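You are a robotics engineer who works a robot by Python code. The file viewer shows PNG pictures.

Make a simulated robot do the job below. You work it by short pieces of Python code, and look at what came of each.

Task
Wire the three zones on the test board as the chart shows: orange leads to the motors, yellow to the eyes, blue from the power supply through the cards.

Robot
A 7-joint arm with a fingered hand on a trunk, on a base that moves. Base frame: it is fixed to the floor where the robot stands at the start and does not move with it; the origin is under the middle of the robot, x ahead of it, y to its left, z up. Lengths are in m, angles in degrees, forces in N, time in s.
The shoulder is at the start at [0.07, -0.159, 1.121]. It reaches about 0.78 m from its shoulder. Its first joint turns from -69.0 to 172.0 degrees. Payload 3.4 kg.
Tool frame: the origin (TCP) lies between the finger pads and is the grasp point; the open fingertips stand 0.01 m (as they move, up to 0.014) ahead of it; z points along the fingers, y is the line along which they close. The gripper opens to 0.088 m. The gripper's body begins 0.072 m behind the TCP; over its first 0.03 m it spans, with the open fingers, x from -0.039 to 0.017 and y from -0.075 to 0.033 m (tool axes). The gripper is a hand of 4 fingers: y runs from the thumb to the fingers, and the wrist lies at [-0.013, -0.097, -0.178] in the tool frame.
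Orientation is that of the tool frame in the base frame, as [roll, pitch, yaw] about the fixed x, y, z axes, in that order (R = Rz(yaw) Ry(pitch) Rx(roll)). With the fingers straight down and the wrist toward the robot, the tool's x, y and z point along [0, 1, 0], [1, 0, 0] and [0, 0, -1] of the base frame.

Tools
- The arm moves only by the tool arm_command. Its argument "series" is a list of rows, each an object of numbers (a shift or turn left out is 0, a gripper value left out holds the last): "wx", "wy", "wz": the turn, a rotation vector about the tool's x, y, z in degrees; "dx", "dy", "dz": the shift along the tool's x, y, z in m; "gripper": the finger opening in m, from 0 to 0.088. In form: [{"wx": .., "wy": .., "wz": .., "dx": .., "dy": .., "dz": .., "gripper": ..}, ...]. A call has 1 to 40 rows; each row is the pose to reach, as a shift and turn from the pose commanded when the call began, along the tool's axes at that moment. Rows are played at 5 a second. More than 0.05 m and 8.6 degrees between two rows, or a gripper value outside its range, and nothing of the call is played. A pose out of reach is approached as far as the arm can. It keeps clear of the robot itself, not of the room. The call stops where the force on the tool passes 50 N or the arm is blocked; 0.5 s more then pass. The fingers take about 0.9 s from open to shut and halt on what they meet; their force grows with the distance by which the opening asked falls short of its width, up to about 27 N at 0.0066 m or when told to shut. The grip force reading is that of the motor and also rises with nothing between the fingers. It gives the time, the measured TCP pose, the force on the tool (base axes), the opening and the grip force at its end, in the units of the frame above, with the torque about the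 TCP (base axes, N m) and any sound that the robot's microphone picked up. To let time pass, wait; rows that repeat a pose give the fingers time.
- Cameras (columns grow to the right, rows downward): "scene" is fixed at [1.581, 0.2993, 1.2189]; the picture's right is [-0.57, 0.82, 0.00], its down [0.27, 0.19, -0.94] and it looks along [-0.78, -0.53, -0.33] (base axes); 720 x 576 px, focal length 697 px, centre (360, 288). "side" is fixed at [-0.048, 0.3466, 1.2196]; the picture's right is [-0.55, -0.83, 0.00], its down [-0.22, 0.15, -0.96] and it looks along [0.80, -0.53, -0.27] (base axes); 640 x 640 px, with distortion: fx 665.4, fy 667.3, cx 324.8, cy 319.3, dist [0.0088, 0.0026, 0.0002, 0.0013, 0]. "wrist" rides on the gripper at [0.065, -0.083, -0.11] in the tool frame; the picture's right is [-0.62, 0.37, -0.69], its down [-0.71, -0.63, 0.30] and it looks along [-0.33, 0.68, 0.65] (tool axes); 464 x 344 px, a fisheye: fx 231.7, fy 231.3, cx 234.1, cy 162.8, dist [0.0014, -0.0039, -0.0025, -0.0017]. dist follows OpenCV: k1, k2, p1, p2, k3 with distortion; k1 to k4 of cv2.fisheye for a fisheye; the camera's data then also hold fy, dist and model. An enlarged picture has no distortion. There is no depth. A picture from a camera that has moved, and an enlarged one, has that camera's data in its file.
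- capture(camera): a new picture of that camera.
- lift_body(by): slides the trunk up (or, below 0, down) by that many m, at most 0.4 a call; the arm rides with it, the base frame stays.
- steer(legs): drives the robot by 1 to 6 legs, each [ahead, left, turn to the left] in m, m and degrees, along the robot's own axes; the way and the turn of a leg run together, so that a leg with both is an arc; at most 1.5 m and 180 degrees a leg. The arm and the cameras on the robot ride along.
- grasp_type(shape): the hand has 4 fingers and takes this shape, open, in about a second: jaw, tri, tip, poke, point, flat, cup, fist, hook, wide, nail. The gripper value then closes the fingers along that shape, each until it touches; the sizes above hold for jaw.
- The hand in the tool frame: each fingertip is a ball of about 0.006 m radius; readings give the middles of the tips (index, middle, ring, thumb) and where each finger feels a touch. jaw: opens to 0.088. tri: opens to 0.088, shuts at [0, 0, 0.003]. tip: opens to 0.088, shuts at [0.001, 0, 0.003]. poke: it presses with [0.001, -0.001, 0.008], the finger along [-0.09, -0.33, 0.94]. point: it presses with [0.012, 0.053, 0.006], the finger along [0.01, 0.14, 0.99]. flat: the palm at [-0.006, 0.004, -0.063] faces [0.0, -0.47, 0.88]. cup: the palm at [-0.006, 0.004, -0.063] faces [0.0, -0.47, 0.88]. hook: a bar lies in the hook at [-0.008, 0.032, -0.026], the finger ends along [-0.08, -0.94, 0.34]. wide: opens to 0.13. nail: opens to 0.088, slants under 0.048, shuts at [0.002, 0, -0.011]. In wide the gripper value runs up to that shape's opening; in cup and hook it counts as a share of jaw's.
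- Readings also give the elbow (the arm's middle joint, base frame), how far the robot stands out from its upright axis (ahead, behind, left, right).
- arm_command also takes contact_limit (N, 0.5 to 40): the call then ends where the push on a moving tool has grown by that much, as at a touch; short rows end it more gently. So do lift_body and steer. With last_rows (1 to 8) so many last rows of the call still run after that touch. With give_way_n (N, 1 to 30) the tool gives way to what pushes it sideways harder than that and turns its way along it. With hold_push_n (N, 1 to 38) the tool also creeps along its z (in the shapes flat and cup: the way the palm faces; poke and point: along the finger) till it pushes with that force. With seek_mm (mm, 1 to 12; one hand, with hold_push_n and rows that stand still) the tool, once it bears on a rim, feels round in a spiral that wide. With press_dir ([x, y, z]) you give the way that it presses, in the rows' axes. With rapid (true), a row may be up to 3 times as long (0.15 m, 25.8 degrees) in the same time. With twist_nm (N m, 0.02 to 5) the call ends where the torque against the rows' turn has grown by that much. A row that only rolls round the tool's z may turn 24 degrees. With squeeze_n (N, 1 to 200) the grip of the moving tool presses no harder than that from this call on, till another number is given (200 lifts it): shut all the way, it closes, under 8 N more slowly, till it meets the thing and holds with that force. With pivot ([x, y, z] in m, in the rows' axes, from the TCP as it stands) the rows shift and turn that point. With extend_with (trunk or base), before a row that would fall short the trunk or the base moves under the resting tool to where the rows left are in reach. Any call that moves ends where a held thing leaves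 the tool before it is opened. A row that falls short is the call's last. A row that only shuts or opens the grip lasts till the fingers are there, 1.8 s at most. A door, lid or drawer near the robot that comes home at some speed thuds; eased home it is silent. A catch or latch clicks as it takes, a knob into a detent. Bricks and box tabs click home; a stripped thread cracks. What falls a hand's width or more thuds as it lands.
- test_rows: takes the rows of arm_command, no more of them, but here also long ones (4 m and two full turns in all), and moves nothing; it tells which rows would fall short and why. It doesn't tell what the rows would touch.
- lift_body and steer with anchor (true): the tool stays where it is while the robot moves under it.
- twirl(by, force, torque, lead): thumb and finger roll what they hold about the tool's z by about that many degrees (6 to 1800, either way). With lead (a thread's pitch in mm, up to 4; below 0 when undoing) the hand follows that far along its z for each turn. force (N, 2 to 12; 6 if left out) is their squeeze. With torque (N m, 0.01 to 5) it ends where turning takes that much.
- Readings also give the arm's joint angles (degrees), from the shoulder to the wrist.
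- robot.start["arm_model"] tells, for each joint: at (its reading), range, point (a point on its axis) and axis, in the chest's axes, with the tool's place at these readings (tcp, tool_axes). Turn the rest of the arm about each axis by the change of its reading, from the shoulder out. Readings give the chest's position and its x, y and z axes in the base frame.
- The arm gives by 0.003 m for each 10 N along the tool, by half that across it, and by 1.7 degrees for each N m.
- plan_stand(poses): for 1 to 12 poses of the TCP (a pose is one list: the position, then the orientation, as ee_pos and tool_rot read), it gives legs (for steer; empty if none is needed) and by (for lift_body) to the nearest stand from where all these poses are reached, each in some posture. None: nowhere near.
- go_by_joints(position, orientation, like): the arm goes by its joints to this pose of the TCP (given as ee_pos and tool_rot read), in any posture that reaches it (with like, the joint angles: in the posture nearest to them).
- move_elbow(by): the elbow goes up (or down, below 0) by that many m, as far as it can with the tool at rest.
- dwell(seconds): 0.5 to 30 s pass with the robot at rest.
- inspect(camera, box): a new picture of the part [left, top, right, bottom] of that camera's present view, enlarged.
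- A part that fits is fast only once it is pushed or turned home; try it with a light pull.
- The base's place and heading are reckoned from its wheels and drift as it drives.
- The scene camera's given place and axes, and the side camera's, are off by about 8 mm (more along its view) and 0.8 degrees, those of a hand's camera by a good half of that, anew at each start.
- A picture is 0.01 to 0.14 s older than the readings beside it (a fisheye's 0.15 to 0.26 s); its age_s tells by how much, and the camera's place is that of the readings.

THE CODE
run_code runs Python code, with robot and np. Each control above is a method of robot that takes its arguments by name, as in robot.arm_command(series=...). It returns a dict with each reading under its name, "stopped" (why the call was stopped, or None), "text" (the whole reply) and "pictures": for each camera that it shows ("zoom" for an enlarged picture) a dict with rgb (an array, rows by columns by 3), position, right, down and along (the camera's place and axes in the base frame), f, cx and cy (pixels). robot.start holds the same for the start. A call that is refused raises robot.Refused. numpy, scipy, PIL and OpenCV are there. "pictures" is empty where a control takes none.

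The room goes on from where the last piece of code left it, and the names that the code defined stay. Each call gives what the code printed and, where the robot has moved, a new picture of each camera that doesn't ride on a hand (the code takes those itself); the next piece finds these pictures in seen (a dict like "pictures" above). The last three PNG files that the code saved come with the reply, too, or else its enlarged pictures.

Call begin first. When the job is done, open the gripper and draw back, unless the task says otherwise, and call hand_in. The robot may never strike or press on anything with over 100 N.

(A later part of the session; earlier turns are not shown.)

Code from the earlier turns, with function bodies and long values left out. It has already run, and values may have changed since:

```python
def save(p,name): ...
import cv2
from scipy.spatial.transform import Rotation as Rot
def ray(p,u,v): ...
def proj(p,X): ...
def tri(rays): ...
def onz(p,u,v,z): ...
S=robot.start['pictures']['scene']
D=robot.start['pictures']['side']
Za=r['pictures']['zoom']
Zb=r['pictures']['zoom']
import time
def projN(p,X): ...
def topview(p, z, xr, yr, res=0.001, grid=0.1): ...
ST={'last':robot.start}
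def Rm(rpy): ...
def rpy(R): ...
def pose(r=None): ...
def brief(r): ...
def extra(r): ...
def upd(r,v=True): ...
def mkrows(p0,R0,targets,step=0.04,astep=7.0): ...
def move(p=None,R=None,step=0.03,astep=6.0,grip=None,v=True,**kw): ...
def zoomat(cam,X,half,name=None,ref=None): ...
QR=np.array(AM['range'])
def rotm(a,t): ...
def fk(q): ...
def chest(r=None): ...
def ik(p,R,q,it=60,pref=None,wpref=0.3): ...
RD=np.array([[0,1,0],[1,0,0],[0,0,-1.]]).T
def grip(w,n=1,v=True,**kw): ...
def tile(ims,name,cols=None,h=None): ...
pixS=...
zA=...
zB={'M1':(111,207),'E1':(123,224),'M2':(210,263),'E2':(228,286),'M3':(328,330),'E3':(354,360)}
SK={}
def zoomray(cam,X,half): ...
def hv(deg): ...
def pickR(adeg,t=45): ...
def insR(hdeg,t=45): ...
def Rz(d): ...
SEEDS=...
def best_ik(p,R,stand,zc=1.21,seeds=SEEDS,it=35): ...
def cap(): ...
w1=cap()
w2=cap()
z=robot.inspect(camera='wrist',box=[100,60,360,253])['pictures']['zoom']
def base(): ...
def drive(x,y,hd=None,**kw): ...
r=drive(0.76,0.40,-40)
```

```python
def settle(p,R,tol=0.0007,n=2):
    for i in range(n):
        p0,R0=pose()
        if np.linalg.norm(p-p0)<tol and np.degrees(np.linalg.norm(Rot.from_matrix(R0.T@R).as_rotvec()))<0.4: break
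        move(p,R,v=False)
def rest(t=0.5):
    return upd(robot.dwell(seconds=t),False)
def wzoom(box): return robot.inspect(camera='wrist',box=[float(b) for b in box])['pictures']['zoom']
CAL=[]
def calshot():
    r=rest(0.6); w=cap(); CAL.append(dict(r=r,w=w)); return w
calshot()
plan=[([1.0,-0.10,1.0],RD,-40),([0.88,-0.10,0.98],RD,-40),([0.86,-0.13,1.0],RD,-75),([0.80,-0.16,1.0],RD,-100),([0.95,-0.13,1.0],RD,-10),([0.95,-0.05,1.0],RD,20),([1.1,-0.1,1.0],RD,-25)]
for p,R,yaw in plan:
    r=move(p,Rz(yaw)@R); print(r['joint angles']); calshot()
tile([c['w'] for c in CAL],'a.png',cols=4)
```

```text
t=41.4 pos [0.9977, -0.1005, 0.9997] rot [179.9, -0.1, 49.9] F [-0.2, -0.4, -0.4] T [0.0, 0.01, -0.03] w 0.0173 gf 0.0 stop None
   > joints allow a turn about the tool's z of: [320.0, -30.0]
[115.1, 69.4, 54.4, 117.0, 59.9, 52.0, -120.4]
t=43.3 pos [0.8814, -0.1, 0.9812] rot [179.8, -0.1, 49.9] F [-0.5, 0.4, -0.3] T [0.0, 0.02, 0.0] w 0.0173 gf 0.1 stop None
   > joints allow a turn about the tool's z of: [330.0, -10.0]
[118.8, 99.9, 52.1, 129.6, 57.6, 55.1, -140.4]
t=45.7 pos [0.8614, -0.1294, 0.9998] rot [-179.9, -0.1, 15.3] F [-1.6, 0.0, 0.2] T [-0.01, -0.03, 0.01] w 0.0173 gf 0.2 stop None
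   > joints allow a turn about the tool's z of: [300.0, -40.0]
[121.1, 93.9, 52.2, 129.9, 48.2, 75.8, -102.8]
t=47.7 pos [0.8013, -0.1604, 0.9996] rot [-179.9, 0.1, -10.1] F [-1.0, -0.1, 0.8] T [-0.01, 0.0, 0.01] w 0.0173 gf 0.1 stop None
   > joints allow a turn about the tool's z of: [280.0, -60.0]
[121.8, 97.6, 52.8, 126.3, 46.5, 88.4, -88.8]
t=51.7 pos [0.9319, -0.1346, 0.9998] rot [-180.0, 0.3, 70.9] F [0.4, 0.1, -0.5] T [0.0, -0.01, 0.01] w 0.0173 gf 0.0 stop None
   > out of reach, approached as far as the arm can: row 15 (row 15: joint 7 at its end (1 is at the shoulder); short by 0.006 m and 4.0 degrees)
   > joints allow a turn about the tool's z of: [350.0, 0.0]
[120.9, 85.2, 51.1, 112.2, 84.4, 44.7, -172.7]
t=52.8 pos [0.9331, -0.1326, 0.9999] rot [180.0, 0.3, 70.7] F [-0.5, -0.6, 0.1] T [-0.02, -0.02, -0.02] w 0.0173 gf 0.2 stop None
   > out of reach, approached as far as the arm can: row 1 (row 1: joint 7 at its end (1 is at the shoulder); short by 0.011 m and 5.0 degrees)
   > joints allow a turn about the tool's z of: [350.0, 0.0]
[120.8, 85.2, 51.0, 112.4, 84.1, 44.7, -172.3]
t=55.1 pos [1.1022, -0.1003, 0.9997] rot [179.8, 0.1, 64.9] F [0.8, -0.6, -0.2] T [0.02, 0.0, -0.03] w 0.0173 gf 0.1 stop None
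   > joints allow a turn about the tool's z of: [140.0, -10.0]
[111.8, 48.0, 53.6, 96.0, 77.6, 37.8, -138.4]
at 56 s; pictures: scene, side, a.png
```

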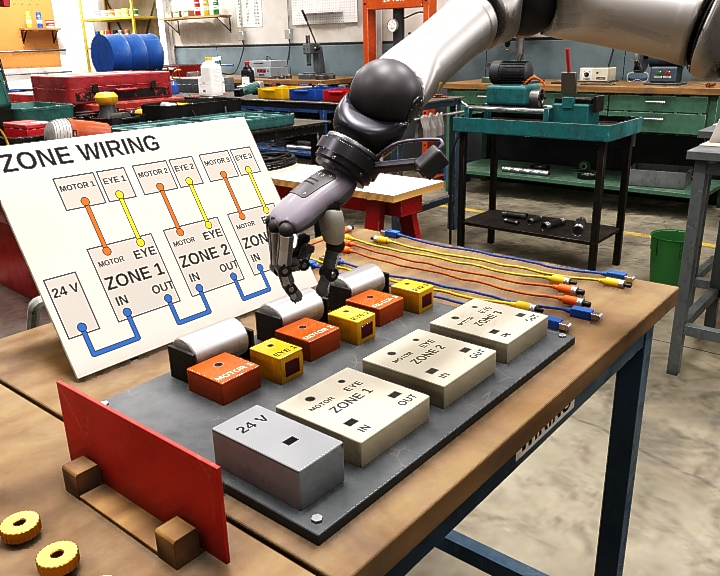

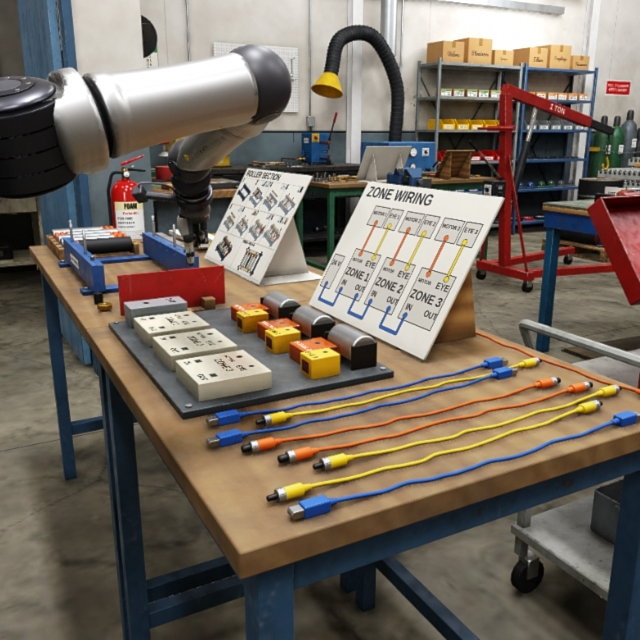

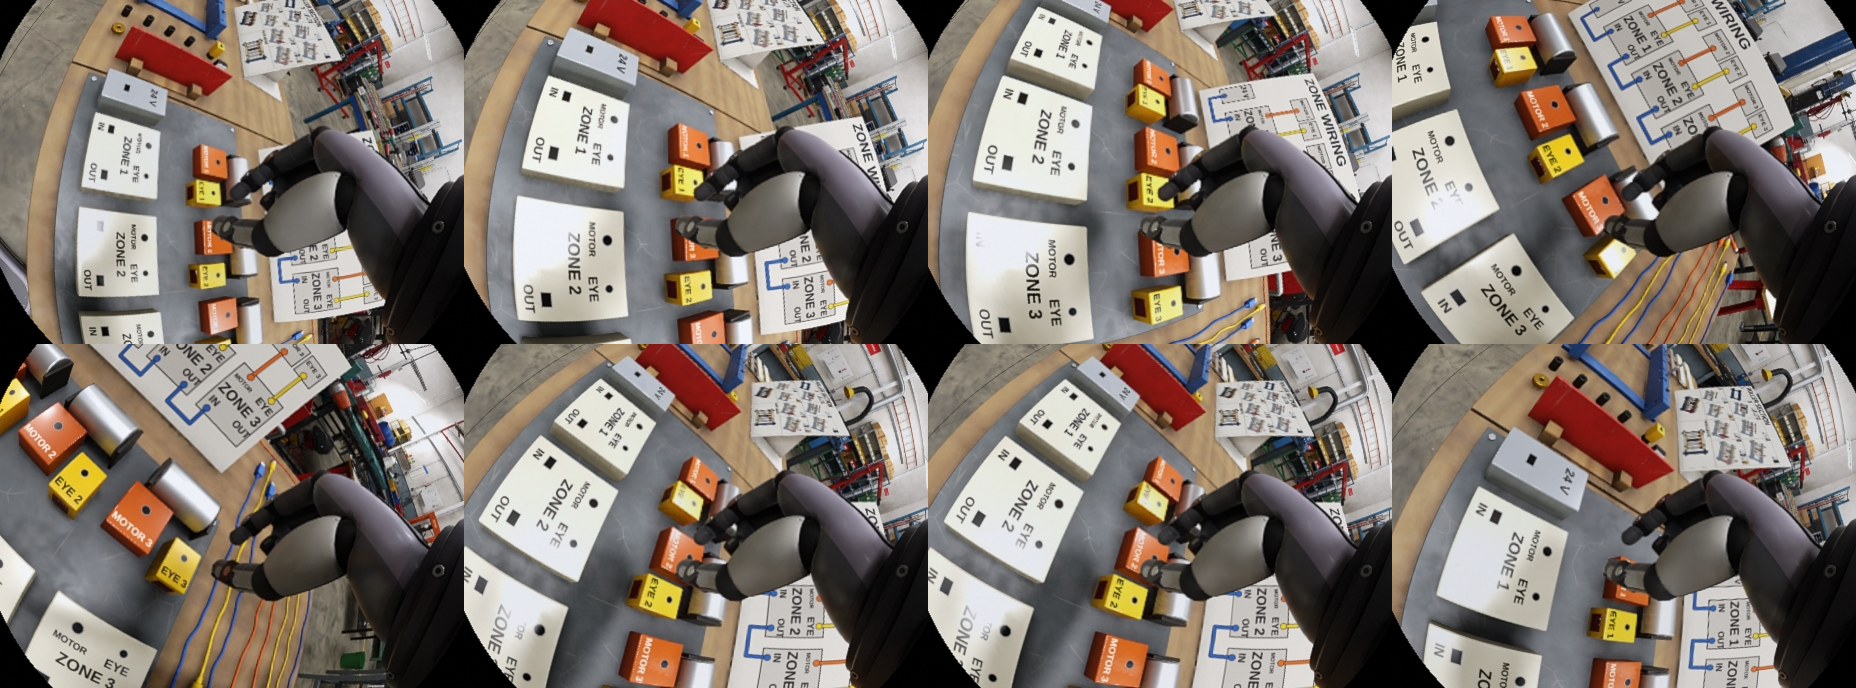

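```python
def plane_img(p,X,half=0.02,res=0.00025,ex=np.array([1.,0,0]),ey=np.array([0,1.,0])):
    n=int(round(half/res)); g=np.arange(-n,n+1)*res
    P=X+g[None,:,None]*ex+g[:,None,None]*ey
    uv=projN(p,P).astype(np.float32); H,W=p['rgb'].shape[:2]
    ok=(uv[...,0]>1)&(uv[...,0]<W-2)&(uv[...,1]>1)&(uv[...,1]<H-2)&(((P-p['position'])@p['along'])>0.01)
    im=cv2.remap(np.asarray(p['rgb']).astype(np.uint8),uv[...,0],uv[...,1],cv2.INTER_CUBIC)
    return im,ok,g
def kind(k): return 'R' if k=='PS' or 'IN' in k or 'OUT' in k else ('M' if 'M' in k else 'E')
AREA={'R':(85,150),'M':(50,105),'E':(26,62)}
def find_socket(p,k,X,search=0.012):
    im,ok,g=plane_img(p,X,half=search+0.010)
    if ok.mean()<0.6: return None
    v=im[...,0].astype(np.float32); v=cv2.GaussianBlur(v,(0,0),1.0)
    c=len(g)//2; best=None
    hi=np.percentile(v[ok],75); lo=np.percentile(v[ok],1)
    if hi-lo<50: return None
    for th in (0.5,0.35):
        m=((v<lo+(hi-lo)*th)&ok).astype(np.uint8)
        n,lab,st,ce=cv2.connectedComponentsWithStats(m)
        for i in range(1,n):
            a=st[i,4]*0.0625; d=np.hypot(ce[i,0]-c,ce[i,1]-c)*0.00025
            if not(AREA[kind(k)][0]<a<AREA[kind(k)][1]) or d>search: continue
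            mi=(lab==i).astype(np.uint8)
            if (cv2.dilate(mi,np.ones((7,7)))&(~ok)).any(): continue
            cs,_=cv2.findContours(mi,cv2.RETR_EXTERNAL,cv2.CHAIN_APPROX_NONE)
            sol=st[i,4]/max(cv2.contourArea(cv2.convexHull(cs[0])),1)
            ys,xs=np.nonzero(mi); ev=np.linalg.eigvalsh(np.cov(xs,ys)); asp=np.sqrt(ev[1]/ev[0])
            if sol<0.95 or asp>(1.55 if kind(k)=='R' else 1.25): continue
            if best is None or d<best[0]: best=(d,X+np.array([(ce[i,0]-c)*0.00025,(ce[i,1]-c)*0.00025,0]),a)
        if best: break
    if best is None: return None
    return projN(p,best[1]),best[1],best[2]
for i,c in enumerate(CAL):
    c['obs']={}
    s=''
    for k,X in SK.items():
        f=find_socket(c['w'],k,X,0.02)
        if f: c['obs'][k]=f[0]; s+=' %s(%.1f,%.1f|%d)'%(k,*((f[1]-X)[:2]*1000),f[2])
    print(i,s)
```

```text
0  PS(16.1,0.6|99) 1IN(16.8,0.1|107) 1OUT(14.9,-1.0|110) 1M(17.3,-1.8|74) 1E(17.1,-1.7|40) 2OUT(14.6,-2.3|118) 2M(16.6,-2.7|77) 2E(15.9,-4.1|47)
1  PS(18.0,-0.6|101) 1IN(18.8,-0.9|111) 1OUT(16.8,-1.7|117) 1M(19.4,-2.8|72) 1E(19.0,-2.6|39) 2OUT(16.4,-2.8|118) 2M(18.2,-3.3|77) 2E(17.5,-4.4|44)
2  1IN(18.9,0.6|107) 1OUT(17.4,-0.4|108) 2IN(18.1,-1.6|113) 2OUT(18.2,-1.9|114) 3M(18.7,-4.3|79) 3E(19.0,-5.2|45)
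3  1M(16.4,1.3|72) 1E(16.9,1.5|44) 2OUT(15.8,0.9|103) 2M(17.3,0.7|78) 2E(17.1,-0.7|37) 3IN(15.1,0.0|119) 3M(16.1,-1.3|77) 3E(16.5,-2.1|47) E2(19.4,-3.1|35) M3(18.3,-4.9|60)
4  3M(14.5,2.9|82) 3E(15.2,1.9|45) E2(17.6,2.1|39) M3(17.0,0.2|66)
5  PS(15.8,2.8|96) 1IN(18.2,2.2|104) 1OUT(17.0,1.2|107) 1M(19.4,1.0|68) 1E(19.8,1.2|43) 2IN(18.1,0.1|110) 2OUT(18.5,-0.1|114) 3IN(18.3,-1.0|103) 3M(19.1,-2.5|74)
6  PS(19.3,1.6|99) 1OUT(18.3,-0.0|110) 2IN(18.6,-1.2|114) 2OUT(18.3,-1.5|116) 3IN(17.6,-2.4|104) 3M(18.4,-4.1|81)
7  PS(16.8,-1.3|104) 1IN(17.4,-1.8|114) 1M(17.6,-3.7|77) 1E(17.2,-3.5|43) 2IN(15.2,-4.0|108)
at 56 s; pictures: none, as the robot has not moved
```

```python
for k in SK: SK[k]=SK[k]+np.array([0.017,-0.001,0])
HS=np.array([[0,0.015,0.003,0.006],[0,-0.015,0.003,0.006],[0.003,0.025,-0.018,0.009],[0.005,0.032,-0.04,0.01],[0.005,0.025,-0.075,0.012],
[0,-0.022,-0.015,0.009],[0.003,-0.03,-0.035,0.012],[0.005,-0.025,-0.06,0.018],[-0.012,0.025,-0.034,0.009],[-0.028,0.025,-0.038,0.009],[-0.01,0.005,-0.032,0.008],[-0.024,0.003,-0.037,0.008],
[-0.028,0.025,-0.07,0.012],[-0.012,0,-0.09,0.03],[-0.012,-0.05,-0.118,0.04],[-0.013,-0.097,-0.178,0.05],[0.072,-0.092,-0.12,0.022],[0.04,-0.07,-0.12,0.012]])
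TYAW=-4.9; TO=SK['2M'].copy()*[1,1,0]
def toT(X): return (np.asarray(X)-TO)@Rz(TYAW)
def frT(X): return np.asarray(X)@Rz(TYAW).T+TO
print({k:toT(v).round(3) for k,v in SK.items()})
# boxes in table axes (xmin,xmax,ymin,ymax,ztop)
BOX=[(-0.56,1.6,-0.50,0.17,0.85),(-0.24,0.28,-0.225,0.12,0.861),(-0.22,0.17,-0.025,0.095,0.89),(0.17,0.25,-0.04,0.09,0.902),(-0.215,0.18,-0.16,-0.09,0.896),(-0.2,0.2,-0.215,-0.15,0.912),(0.275,0.34,-0.18,0.13,0.96),(0.34,1.6,-0.5,0.17,0.95)]
def envdist(P):
    T=toT(P); d=np.full(len(T),9.)
    for x0,x1,y0,y1,zt in BOX:
        dx=np.maximum(np.maximum(x0-T[:,0],T[:,0]-x1),0); dy=np.maximum(np.maximum(y0-T[:,1],T[:,1]-y1),0); dz=T[:,2]-zt
        dd=np.where((dx==0)&(dy==0),dz,np.sqrt(dx**2+dy**2+np.maximum(dz,0)**2)); d=np.minimum(d,dd)
    # chart: leaning plane from (y=-0.30,z=.85) to (y=-0.43,z=1.13)
    dx=np.maximum(np.maximum(-0.20-T[:,0],T[:,0]-0.27),0)
    A=np.array([-0.30,0.85]); B=np.array([-0.44,1.14]); Q=T[:,1:]; t=np.clip(((Q-A)@(B-A))/((B-A)@(B-A)),0,1)
    dd=np.linalg.norm(Q-(A+t[:,None]*(B-A)),axis=1)
    inside=((Q-A)@np.array([0.29,0.14])<0)&(T[:,2]<1.14)&(T[:,1]>-0.47); dd=np.where(inside,0,dd)
    return np.minimum(d,np.hypot(dx,dd))
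def handclear(p,R,skip=0):
    P=p+HS[skip:,:3]@R.T; d=envdist(P)-HS[skip:,3]; return d.min(),int(d.argmin())+skip
def armclear(q,c,C,skip=0):
    p,R,pts,_=fk(q); p=c+C@p; R=C@R; pts=c+pts@C.T
    t=np.linspace(0,1,6)[:,None]
    P=np.r_[pts[3]+t*(pts[5]-pts[3]),pts[1]+t*(pts[3]-pts[1])]
    return min(handclear(p,R,skip)[0],(envdist(P)-0.055).min())
def selfok(q):
    p,R,pts,_=fk(q); t=np.linspace(0,1,6)[:,None]
    P=np.r_[pts[3]+t*(pts[5]-pts[3]),pts[5]+t*(p-pts[5])]
    dx=np.maximum(np.abs(P[:,0])-0.12,0); dy=np.maximum(np.abs(P[:,1])-0.12,0)
    return np.hypot(dx,dy).min()-0.06
def ik_all(p,R,c,C,seeds=None,it=35):
    out=[]
    for s in (SEEDS if seeds is None else seeds):
        q,e,ea,pts=ik(C.T@(p-c),C.T@R,s,it)
        if e<0.0015 and ea<0.7:
            m=np.minimum(q-QR[:,0],QR[:,1]-q).min()
            if selfok(q)>0 and (c+C@pts[3])[2]>1.0: out.append((m,q))
    return out
def curq(): return np.array(ST['last']['joint angles'])
def jpath_clear(q0,q1):
    c,C=chest(); return min(armclear(q0+(q1-q0)*t,c,C) for t in np.linspace(0,1,15))
def gotoj(p,R,q=None,minclear=0.04):
    p=np.array(p,float); c,C=chest(); q0=curq()
    if q is None:
        sols=ik_all(p,R,c,C,[q0]+SEEDS)
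        sols=[(min(m,30)-0.04*np.abs(q-q0).max(),q) for m,q in sols if jpath_clear(q0,q)>minclear]
        if not sols: print('no IK'); return None
        q=max(sols,key=lambda s:s[0])[1]
    print('like',q.round(0),'clear %.3f'%jpath_clear(q0,q))
    r=upd(robot.go_by_joints(position=[float(x) for x in p],orientation=[float(x) for x in rpy(R)],like=[float(x) for x in q])); print('  q',r['joint angles'])
    return r
move([1.05,-0.1,1.04],v=False)
for p,R in [([1.12,-0.08,1.02],insR(-5)),([1.05,-0.03,1.02],insR(85)),([0.88,-0.03,1.0],insR(85)),([0.86,-0.12,1.0],insR(-5)),([0.9,-0.2,1.02],pickR(-95)),([0.95,-0.2,1.02],insR(-60))]:
    try:
        r=gotoj(p,R)
        if r: calshot()
    except robot.Refused as e: print('refused',e)
tile([c['w'] for c in CAL[8:]],'a.png',cols=3)
```

```text
{'PS': array([0.218, 0.055, 0.902]), '1IN': array([0.146, 0.062, 0.889]), '1OUT': array([0.079, 0.063, 0.889]), '1M': array([0.136, 0.001, 0.889]), '1E': array([0.088, 0.   , 0.889]), '2IN': array([0.011, 0.063, 0.89 ]), '2OUT': array([-0.058,  0.062,  0.89 ]), '2M': array([0.   , 0.   , 0.889]), '2E': array([-0.048,  0.001,  0.889]), '3IN': array([-0.125,  0.062,  0.89 ]), '3OUT': array([-0.195,  0.063,  0.89 ]), '3M': array([-0.136,  0.   ,  0.889]), '3E': array([-0.185,  0.001,  0.89 ]), 'M1': array([ 0.139, -0.136,  0.887]), 'E1': array([ 0.077, -0.117,  0.893]), 'M2': array([ 0.003, -0.136,  0.888]), 'E2': array([-0.059, -0.118,  0.894]), 'M3': array([-0.133, -0.136,  0.888]), 'E3': array([-0.195, -0.117,  0.895])}
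like [ 98.  51.  66. 114.  28.  67. -24.] clear 0.107
t=59.2 pos [1.1205, -0.0803, 1.0208] rot [-179.9, -45.0, -5.0] F [-0.5, 0.3, 0.5] T [0.02, -0.02, 0.03] w 0.0173 gf 0.0 stop None
  q [98.2, 50.6, 65.3, 114.2, 27.5, 67.0, -23.4]
like [101.  60.  61.  86. -22. -50. -29.] clear 0.112
t=62.6 pos [1.0507, -0.03, 1.0214] rot [-179.7, -45.0, 84.7] F [0.1, 1.0, 0.1] T [0.05, -0.02, -0.02] w 0.0173 gf 0.1 stop None
  q [102.4, 58.9, 58.3, 86.2, -20.4, -49.7, -29.2]
like [107.  92.  56. 103. -35. -62. -33.] clear 0.102
t=64.8 pos [0.879, -0.0291, 0.9993] rot [179.9, -45.0, 85.1] F [0.2, -1.0, 0.5] T [0.01, 0.02, 0.03] w 0.0173 gf 0.1 stop None
  q [111.1, 92.0, 51.8, 103.0, -35.3, -61.4, -32.3]
like [ 85. 112.  71. 137.  16.  39. -46.] clear 0.100
t=68.0 pos [0.8584, -0.1193, 1.0005] rot [-179.9, -45.0, -5.2] F [0.4, 0.1, 0.0] T [0.0, -0.01, 0.01] w 0.0173 gf 0.2 stop None
  q [84.6, 112.1, 70.9, 137.7, 16.4, 39.1, -46.4]
like [ 170.   71.  -13.  122. -156.  -32.   33.] clear 0.069
t=72.6 pos [0.9007, -0.2006, 1.0207] rot [-180.0, 44.9, 85.0] F [0.6, -0.9, -0.1] T [-0.01, -0.01, 0.0] w 0.0173 gf 0.0 stop None
  q [169.8, 69.1, -12.9, 122.2, -156.7, -32.1, 34.9]
like [124.  45.  31. 109.  56.  85.  12.] clear 0.098
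t=77.8 pos [0.9505, -0.1992, 1.0207] rot [-179.8, -44.9, -60.2] F [-0.4, 0.5, -0.6] T [0.04, 0.02, -0.03] w 0.0173 gf 0.0 stop None
  q [124.5, 43.8, 30.0, 109.3, 56.4, 84.4, 12.7]
at 78 s; pictures: scene, side, a.png
```

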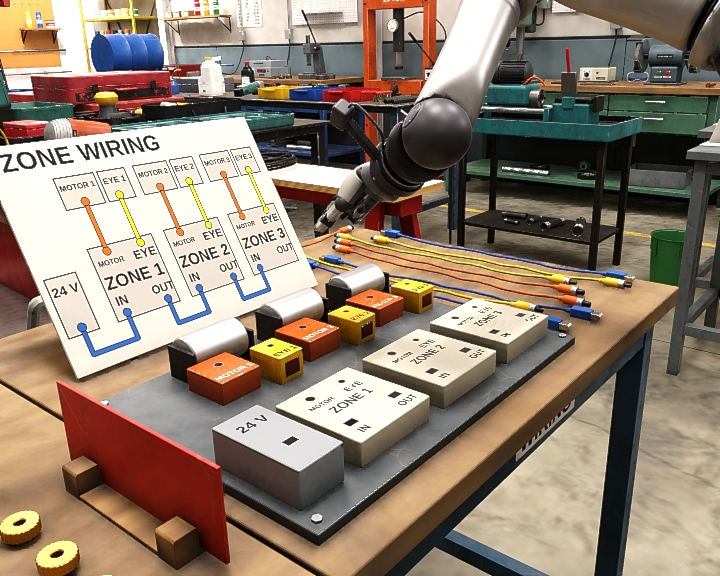

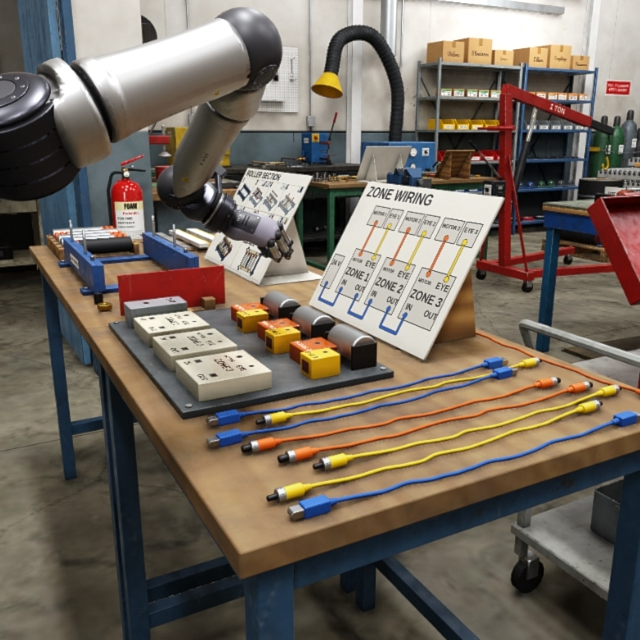

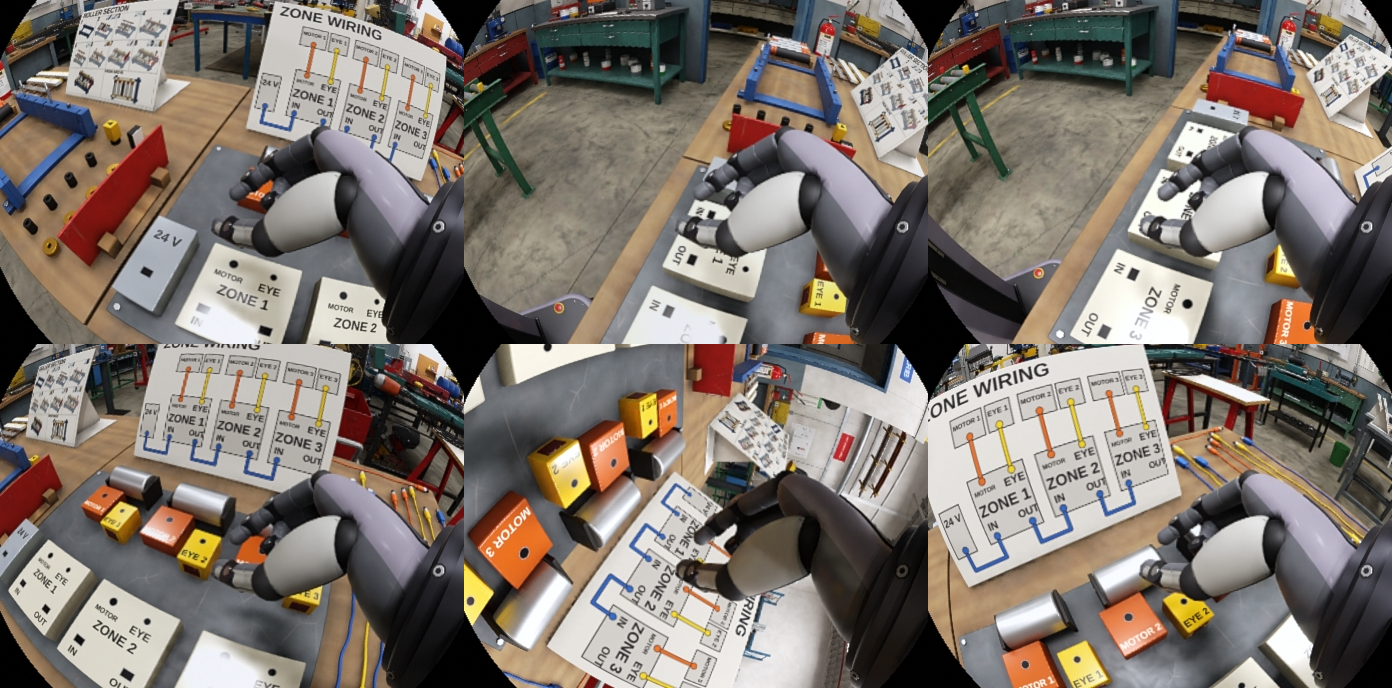

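```python
from scipy.optimize import least_squares
for i,c in enumerate(CAL):
    c['obs']={}
    for k,X in SK.items():
        f=find_socket(c['w'],k,X,0.011)
        if f: c['obs'][k]=f[0]
    print(i,list(c['obs']))
SK0={k:v-np.array([0.017,-0.001,0]) for k,v in SK.items()}
FIX={'scene':[], 'side':[]}
for cam,boxes in (('scene',[[200,330,400,490],[360,270,560,430],[190,265,440,400]]),('side',[[125,285,265,385],[235,290,345,370]])):
    for b in boxes:
        z=robot.inspect(camera=cam,box=b)['pictures']['zoom']
        for k in SK:
            # starting point: the hand-read pixel, on the socket's plane
            if cam=='scene': X=onz(S,*pixS[k],SK0[k][2])
            else: X=onz(Za,*zA[k],SK0[k][2]) if k in zA else onz(Zb,*zB[k],SK0[k][2])
            f=find_socket(z,k,X,0.006)
            if f: FIX[cam].append((z,k,f[0]))
    print(cam,[k for _,k,_ in FIX[cam]])
def corr(p,d):
    Rc=np.array([p['right'],p['down'],p['along']]).T
    u_,s_,vt_=np.linalg.svd(Rc); Rc=u_@vt_
    R2=Rc@Rot.from_rotvec(d[3:6]).as_matrix()
    q=dict(p); q['position']=np.array(p['position'])+Rc@d[:3]; q['right'],q['down'],q['along']=R2.T
    return q
KEYS=list(SK)
def unpack(x): return x[:6],x[6:12],x[12:18],x[18:18+57].reshape(-1,3),x[75:].reshape(-1,6)
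def resid(x):
    dw,ds,dd,P,dn=unpack(x); out=[]
    for c,n in zip(CAL,dn):
        if c['obs']:
            w=corr(corr(c['w'],n),dw); ks=list(c['obs'])
            out.append(((projN(w,P[[KEYS.index(k) for k in ks]])-np.array([c['obs'][k] for k in ks]))/0.2).ravel())
        out.append(n/np.r_[[0.0004]*3,[np.radians(0.12)]*3])
    for cam,d in (('scene',ds),('side',dd)):
        for z,k,uv in FIX[cam]:
            out.append((projN(corr(z,d),P[KEYS.index(k)])-uv)/(z['f']/690*0.15))
    out.append(dw/np.r_[[0.005]*3,[np.radians(0.6)]*3])
    for d in (ds,dd): out.append(d/np.r_[[0.03]*3,[np.radians(1.5)]*3])
    # equal heights within a kind
    for grp in (KEYS[1:13],['M1','M2','M3'],['E1','E2','E3']):
        z=P[[KEYS.index(k) for k in grp],2]; out.append((z-z.mean())/0.0002)
    return np.concatenate(out)
x0=np.r_[np.zeros(18),np.array([SK[k] for k in KEYS]).ravel(),np.zeros(6*len(CAL))]
t0=time.time()
sol=least_squares(resid,x0,loss='soft_l1',x_scale=0.001,max_nfev=40)
dw,ds,dd,P,dn=unpack(sol.x)
print(time.time()-t0,np.sqrt(np.mean(sol.fun**2)),np.abs(sol.fun).max())
for n,d in (('w',dw),('s',ds),('d',dd)): print(n,d[:3]*1000,np.degrees(d[3:]))
print(np.c_[dn[:,:3]*1000,np.degrees(dn[:,3:])].round(2))
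for k,X in zip(KEYS,P): print(k,X,toT(X))
```

```text
0 ['PS', '1IN', '1OUT', '1M', '1E', '2OUT', '2M', '2E', '3IN', '3M', 'M1', 'E1', 'E2', 'M3']
1 ['PS', '1IN', '1OUT', '1M', '1E', '2OUT', '2M', '2E', 'M1', 'E1', 'E2', 'M3']
2 ['1IN', '1OUT', '1M', '1E', '2IN', '2OUT', '2M', '2E', '3OUT', '3M', '3E', 'M1', 'M2', 'E3']
3 ['1M', '1E', '2OUT', '2M', '2E', '3IN', '3M', '3E', 'M1', 'M2', 'E2', 'M3']
4 ['3M', '3E', 'E1', 'M2', 'E2', 'M3', 'E3']
5 ['PS', '1IN', '1OUT', '1M', '1E', '2IN', '2OUT', '2M', '2E', '3IN', '3M', '3E', 'M1', 'E2', 'M3']
6 ['PS', '1IN', '1OUT', '1M', '1E', '2IN', '2OUT', '2M', '2E', '3IN', '3M', '3E', 'M1', 'E2', 'M3']
7 ['PS', '1IN', '1M', '1E', '2IN', 'E1']
8 ['PS', '1OUT', '1M', '1E', '2M', '2E']
9 ['1OUT', '1E', '2IN', 'E1']
10 ['PS', '1IN', '1OUT', '3IN', '3OUT', '3M']
11 ['1IN', '1OUT', '1M', '1E', '2IN', '2OUT', '2M', '2E', '3E', 'M1', 'M2', 'E2']
12 ['E2', 'M3']
13 ['M1', 'E1', 'M2', 'E2']
scene ['PS', '1IN', '1M', '1E', '2M', 'M1', 'E1', '1OUT', '2IN', '2OUT', '2M', '2E', '3IN', '3OUT', '3M', '3E', 'M3', 'E3', '1IN', '1OUT', '1M', '1E', '2IN', '2M', '2E', 'M1', 'E1', 'M2', 'E2', 'M3', 'E3']
side ['PS', '1IN', '1OUT', '1M', '1E', '2IN', '2OUT', '2M', '2E', '3IN', '3OUT', '3M', '3E', 'M1', 'E1', '3M', '3E', 'M1', 'E1', 'M2', 'E2', 'M3', 'E3']
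37.126160860061646 0.5383559393809563 3.6595407409581844
w [-3.9672 -0.7305  0.0548] [ 0.0709 -0.1161  0.6578]
s [  1.6167  -1.2281 -17.0748] [-0.0396 -0.8558  0.9731]
d [-10.3355  -4.7003  18.3784] [-0.1534 -0.3273 -0.195 ]
[[-0.22  0.14  1.46 -0.02  0.02  0.03]
 [-0.26  0.59 -0.27 -0.04 -0.1  -0.12]
 [-0.16  0.37 -0.55 -0.07 -0.03  0.03]
 [ 0.46  0.76 -0.34 -0.05 -0.05 -0.06]
 [ 0.34 -0.15 -0.48  0.07 -0.01  0.06]
 [ 1.12  0.66 -0.31  0.01  0.2   0.02]
 [-0.49 -0.2   0.61 -0.1   0.05  0.04]
 [-0.16 -0.54 -0.48  0.03 -0.    0.02]
 [-0.48 -0.47 -0.15  0.09 -0.09  0.01]
 [ 0.39  0.25  0.64  0.01  0.02 -0.06]
 [ 0.48 -0.1   0.52 -0.01  0.11 -0.05]
 [-0.3  -0.5   0.95 -0.04 -0.03  0.1 ]
 [-0.11 -0.11 -0.1   0.02 -0.05  0.03]
 [ 0.14 -0.2   0.15  0.19  0.03 -0.07]]
PS [ 1.2026 -0.0446  0.9027] [0.2174 0.0593 0.9027]
1IN [ 1.1327 -0.0309  0.8908] [0.1466 0.067  0.8908]
1OUT [ 1.065  -0.0255  0.8908] [0.0787 0.0666 0.8908]
1M [ 1.1178 -0.0917  0.8907] [0.1369 0.0051 0.8907]
1E [ 1.07   -0.0878  0.8907] [0.0891 0.0049 0.8907]
2IN [ 0.9983 -0.0201  0.8908] [0.0118 0.0663 0.8908]
2OUT [ 0.9307 -0.0146  0.8908] [-0.056   0.066   0.8908]
2M [ 0.9835 -0.0808  0.8907] [0.0023 0.0045 0.8907]
2E [ 0.9358 -0.077   0.8907] [-0.0456  0.0042  0.8907]
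3IN [ 0.864  -0.0092  0.8907] [-0.1229  0.0656  0.8907]
3OUT [ 0.7962 -0.0038  0.8908] [-0.1909  0.0653  0.8908]
3M [ 0.849  -0.0701  0.8907] [-0.1327  0.0037  0.8907]
3E [ 0.8014 -0.0662  0.8908] [-0.1804  0.0036  0.8908]
M1 [ 1.1109 -0.2281  0.8905] [ 0.1417 -0.1314  0.8905]
E1 [ 1.0507 -0.2042  0.8966] [ 0.0798 -0.1127  0.8966]
M2 [ 0.9766 -0.2174  0.8906] [ 0.007  -0.1322  0.8906]
E2 [ 0.9163 -0.1935  0.8966] [-0.055  -0.1135  0.8966]
M3 [ 0.8422 -0.2066  0.8906] [-0.1278 -0.1328  0.8906]
E3 [ 0.7821 -0.1827  0.8966] [-0.1897 -0.1142  0.8966]
at 78 s; pictures: 104_zoom.png, 105_zoom.png, 106_zoom.png
```

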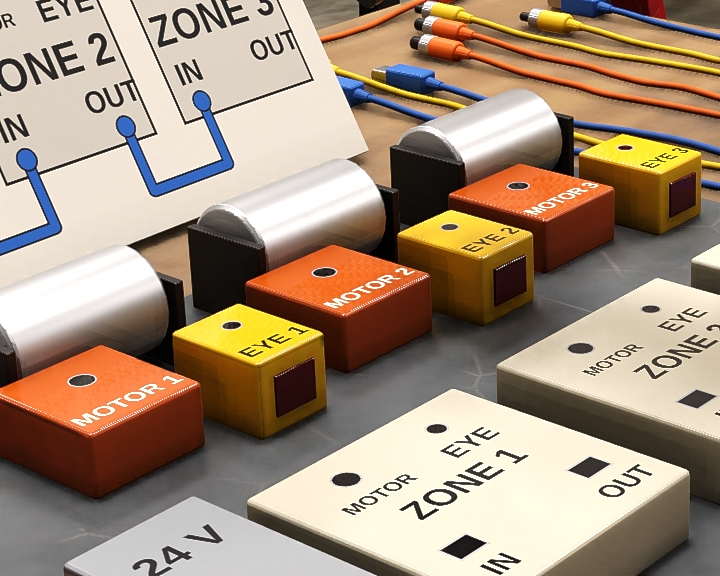

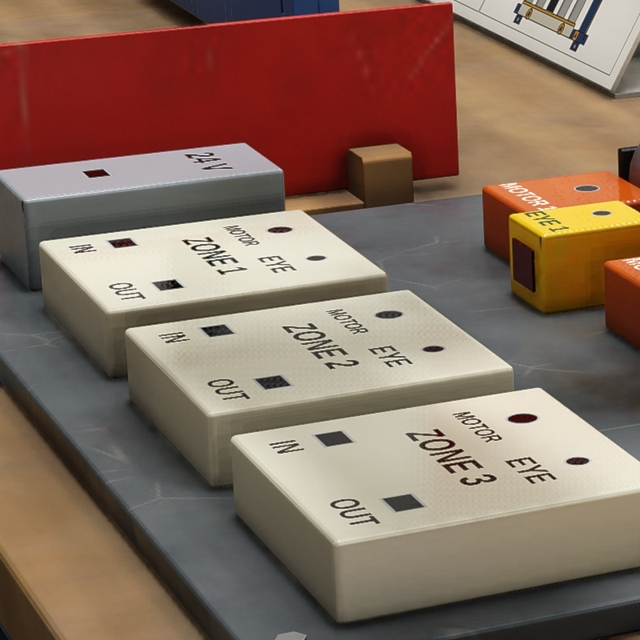

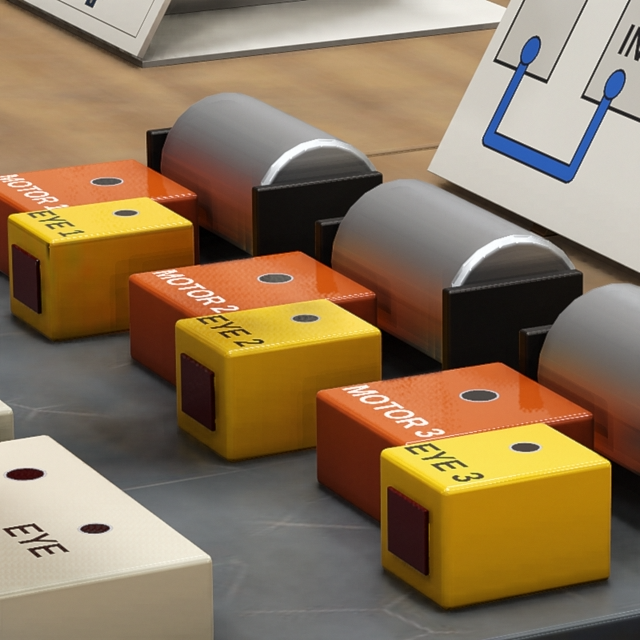

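```python
SK={k:P[i].copy() for i,k in enumerate(KEYS)}
DW,DS,DD=dw.copy(),ds.copy(),dd.copy()
TYAW=-4.62; TO=SK['2M']*[1,1,0]
ZT=0.8507
W={'yaw':0.0,'t':np.zeros(3)}
def o2w(p): return Rz(W['yaw'])@np.asarray(p,float)+W['t']
def w2o(p): return Rz(W['yaw']).T@(np.asarray(p,float)-W['t'])
def pose(r=None):
    r=r or ST['last']; return o2w(r['ee_pos']),Rz(W['yaw'])@Rm(r['tool_rot'])
def chest(r=None):
    r=r or ST['last']; return o2w(r['chest position']),Rz(W['yaw'])@np.array(r['chest axes']).T
def base():
    b=ST['last']['robot x, y, heading']; p=o2w([b[0],b[1],0]); return np.array([p[0],p[1],b[2]+W['yaw']])
def wfix(p):
    q=corr(p,DW); Y=Rz(W['yaw']); q['position']=o2w(q['position'])
    for k in ('right','down','along'): q[k]=Y@q[k]
    return q
def cap(): return wfix(robot.capture(camera='wrist')['pictures']['wrist'])
def wzoom(box): return wfix(robot.inspect(camera='wrist',box=[float(b) for b in box])['pictures']['zoom'])
SC=corr(S,DS); DC=corr(D,DD)
def fixed(cam): return corr(robot.capture(camera=cam)['pictures'][cam],DS if cam=='scene' else DD)
def look(cam,X,rad=0.04,w=None):
    X=np.asarray(X,float)
    ref={'scene':SC,'side':DC}.get(cam) if cam!='wrist' else (w or cap())
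    u,v=projN(ref,X); H,Wd=ref['rgb'].shape[:2]
    hw=ref['f']*rad/np.linalg.norm(X-ref['position']); hw=max(hw,12); hh=hw*(0.8 if cam=='scene' else 1)
    hw=min(hw,Wd/2-1); hh=min(hh,H/2-1)
    u=min(max(u,hw),Wd-hw); v=min(max(v,hh),H-hh)
    z=robot.inspect(camera=cam,box=[float(u-hw),float(v-hh),float(u+hw),float(v+hh)])['pictures']['zoom']
    return wfix(z) if cam=='wrist' else corr(z,DS if cam=='scene' else DD)
def gotoj(p,R,q=None,minclear=0.04):
    p=np.array(p,float); c,C=chest(); q0=curq()
    if q is None:
        sols=ik_all(p,R,c,C,[q0]+SEEDS)
        sols=[(min(m,30)-0.04*np.abs(q-q0).max(),q) for m,q in sols if jpath_clear(q0,q)>minclear]
        if not sols: print('no IK'); return None
        q=max(sols,key=lambda s:s[0])[1]
    print('like',q.round(0),'clear %.3f'%jpath_clear(q0,q))
    r=upd(robot.go_by_joints(position=[float(x) for x in w2o(p)],orientation=[float(x) for x in rpy(Rz(W['yaw']).T@R)],like=[float(x) for x in q])); print('  q',r['joint angles'])
    return r
r=gotoj([0.60,-0.13,0.96],Rz(-130)@RD)
rest(); w=cap(); save(w,'c.png')
z1=look('wrist',[0.65,0.01,0.858],0.075,w); z2=look('wrist',[0.53,0.01,0.858],0.075,w)
a=topview(z1,0.858,(0.58,0.76),(-0.07,0.08),0.0002,0.01*0); b=topview(z2,0.858,(0.44,0.62),(-0.07,0.08),0.0002,0)
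tile([a,b],'a.png'); tile([z1,z2],'b.png')
```

```text
no IK
at 79 s; pictures: scene, side, c.png, a.png, b.png
```

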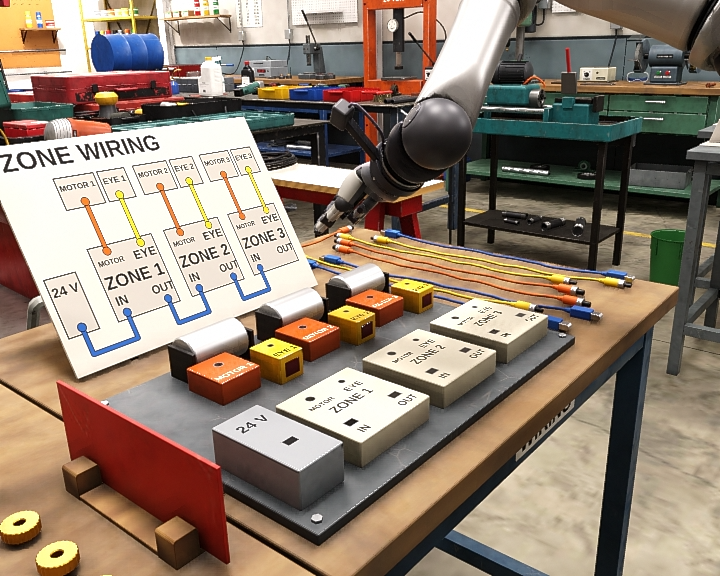

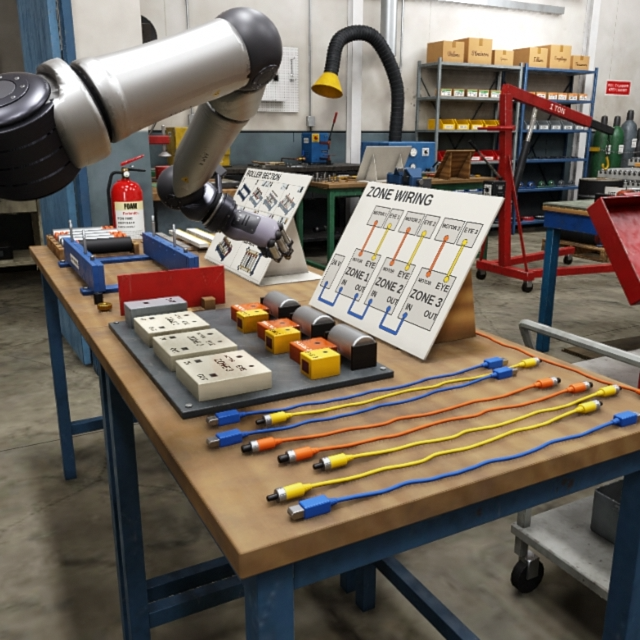

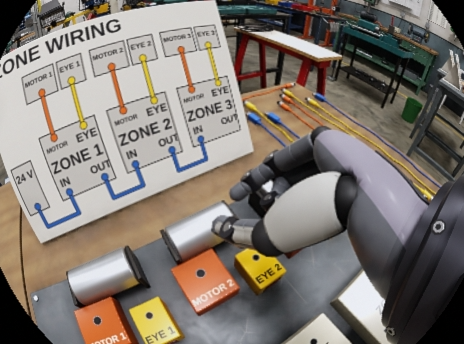

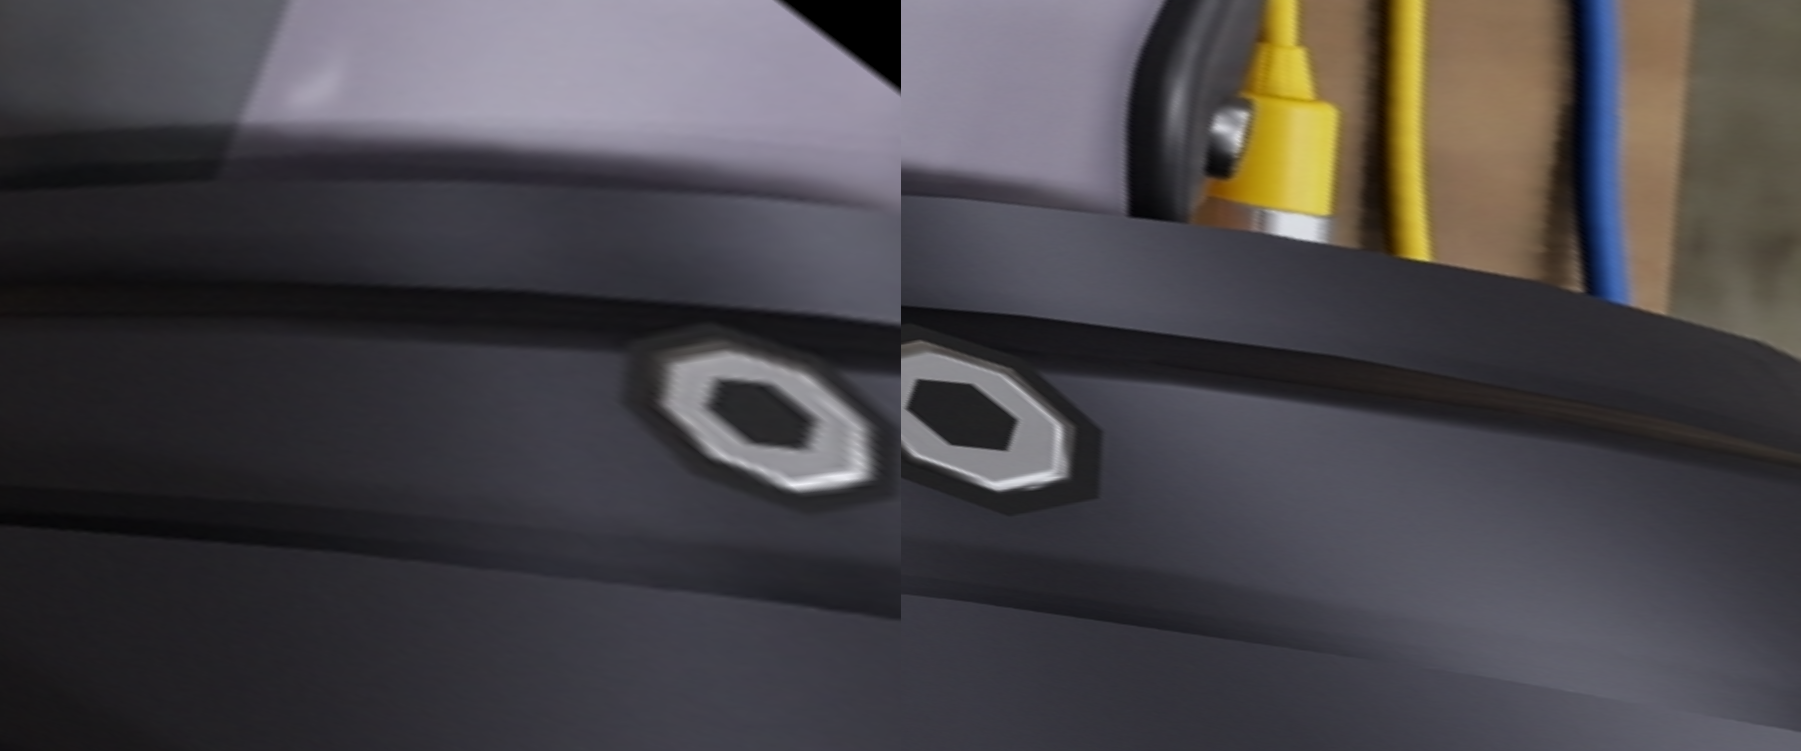

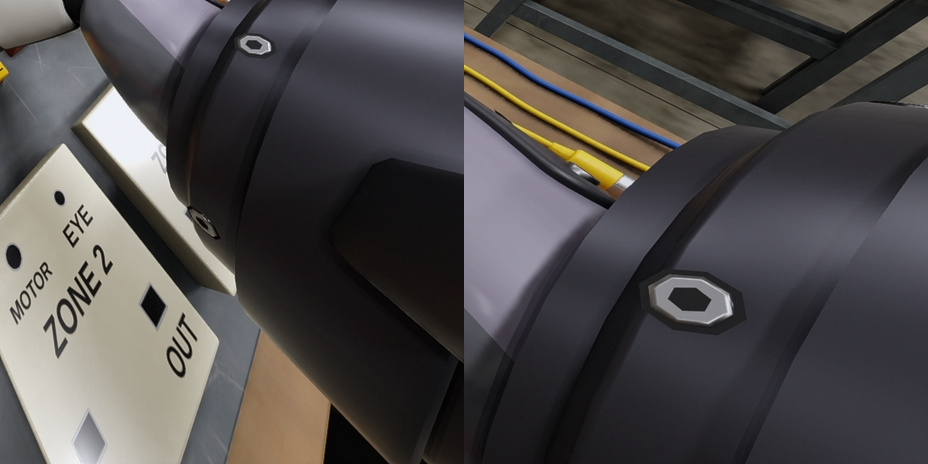

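```python
r=gotoj([0.70,-0.22,1.04],Rz(-70)@RD)
if r:
    print(handclear(np.array([0.60,-0.40,0.95]),Rz(-100)@RD))
    move([0.60,-0.36,1.0],Rz(-100)@RD); move([0.58,-0.44,0.95]); print(curq())
    rest(); w=cap(); save(w,'c.png')
    z1=look('wrist',[0.67,-0.46,0.858],0.075,w); z2=look('wrist',[0.55,-0.46,0.858],0.075,w)
    a=topview(z1,0.858,(0.58,0.76),(-0.55,-0.38),0.0002,0); b=topview(z2,0.858,(0.46,0.64),(-0.55,-0.38),0.0002,0)
    tile([a,b],'a.png'); tile([z1,z2],'b.png')
```

```text
like [  91.  116.   90.  112.   72.   58. -149.] clear 0.057
t=82.8 pos [0.6997, -0.2187, 1.0388] rot [-179.8, 0.0, 19.7] F [0.2, -0.1, 0.0] T [0.04, -0.02, 0.01] w 0.0173 gf 0.0 stop None
  q [93.0, 115.6, 89.0, 112.6, 71.0, 59.7, -148.3]
(np.float64(0.09099999999999997), 0)
t=84.5 pos [0.6015, -0.364, 1.0029] rot [-179.9, 0.0, -9.7] F [0.2, 0.1, -0.1] T [-0.01, -0.02, -0.01] w 0.0173 gf 0.1 stop None
   > joints allow a turn about the tool's z of: [70.0, -20.0]
t=86.0 pos [0.584, -0.4267, 0.9583] rot [179.8, -0.2, -9.6] F [-0.2, -0.2, -1.2] T [0.02, -0.02, -0.03] w 0.0173 gf 0.1 stop None
   > out of reach, approached as far as the arm can: row 4 (row 4: joint 7 at its end (1 is at the shoulder); short by 0.017 m and 0.0 degrees)
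   > joints allow a turn about the tool's z of: [20.0, 0.0]
[  78.    69.7   78.    17.5  106.3   42.1 -171.9]
at 86 s; pictures: scene, side, c.png, a.png, b.png
```

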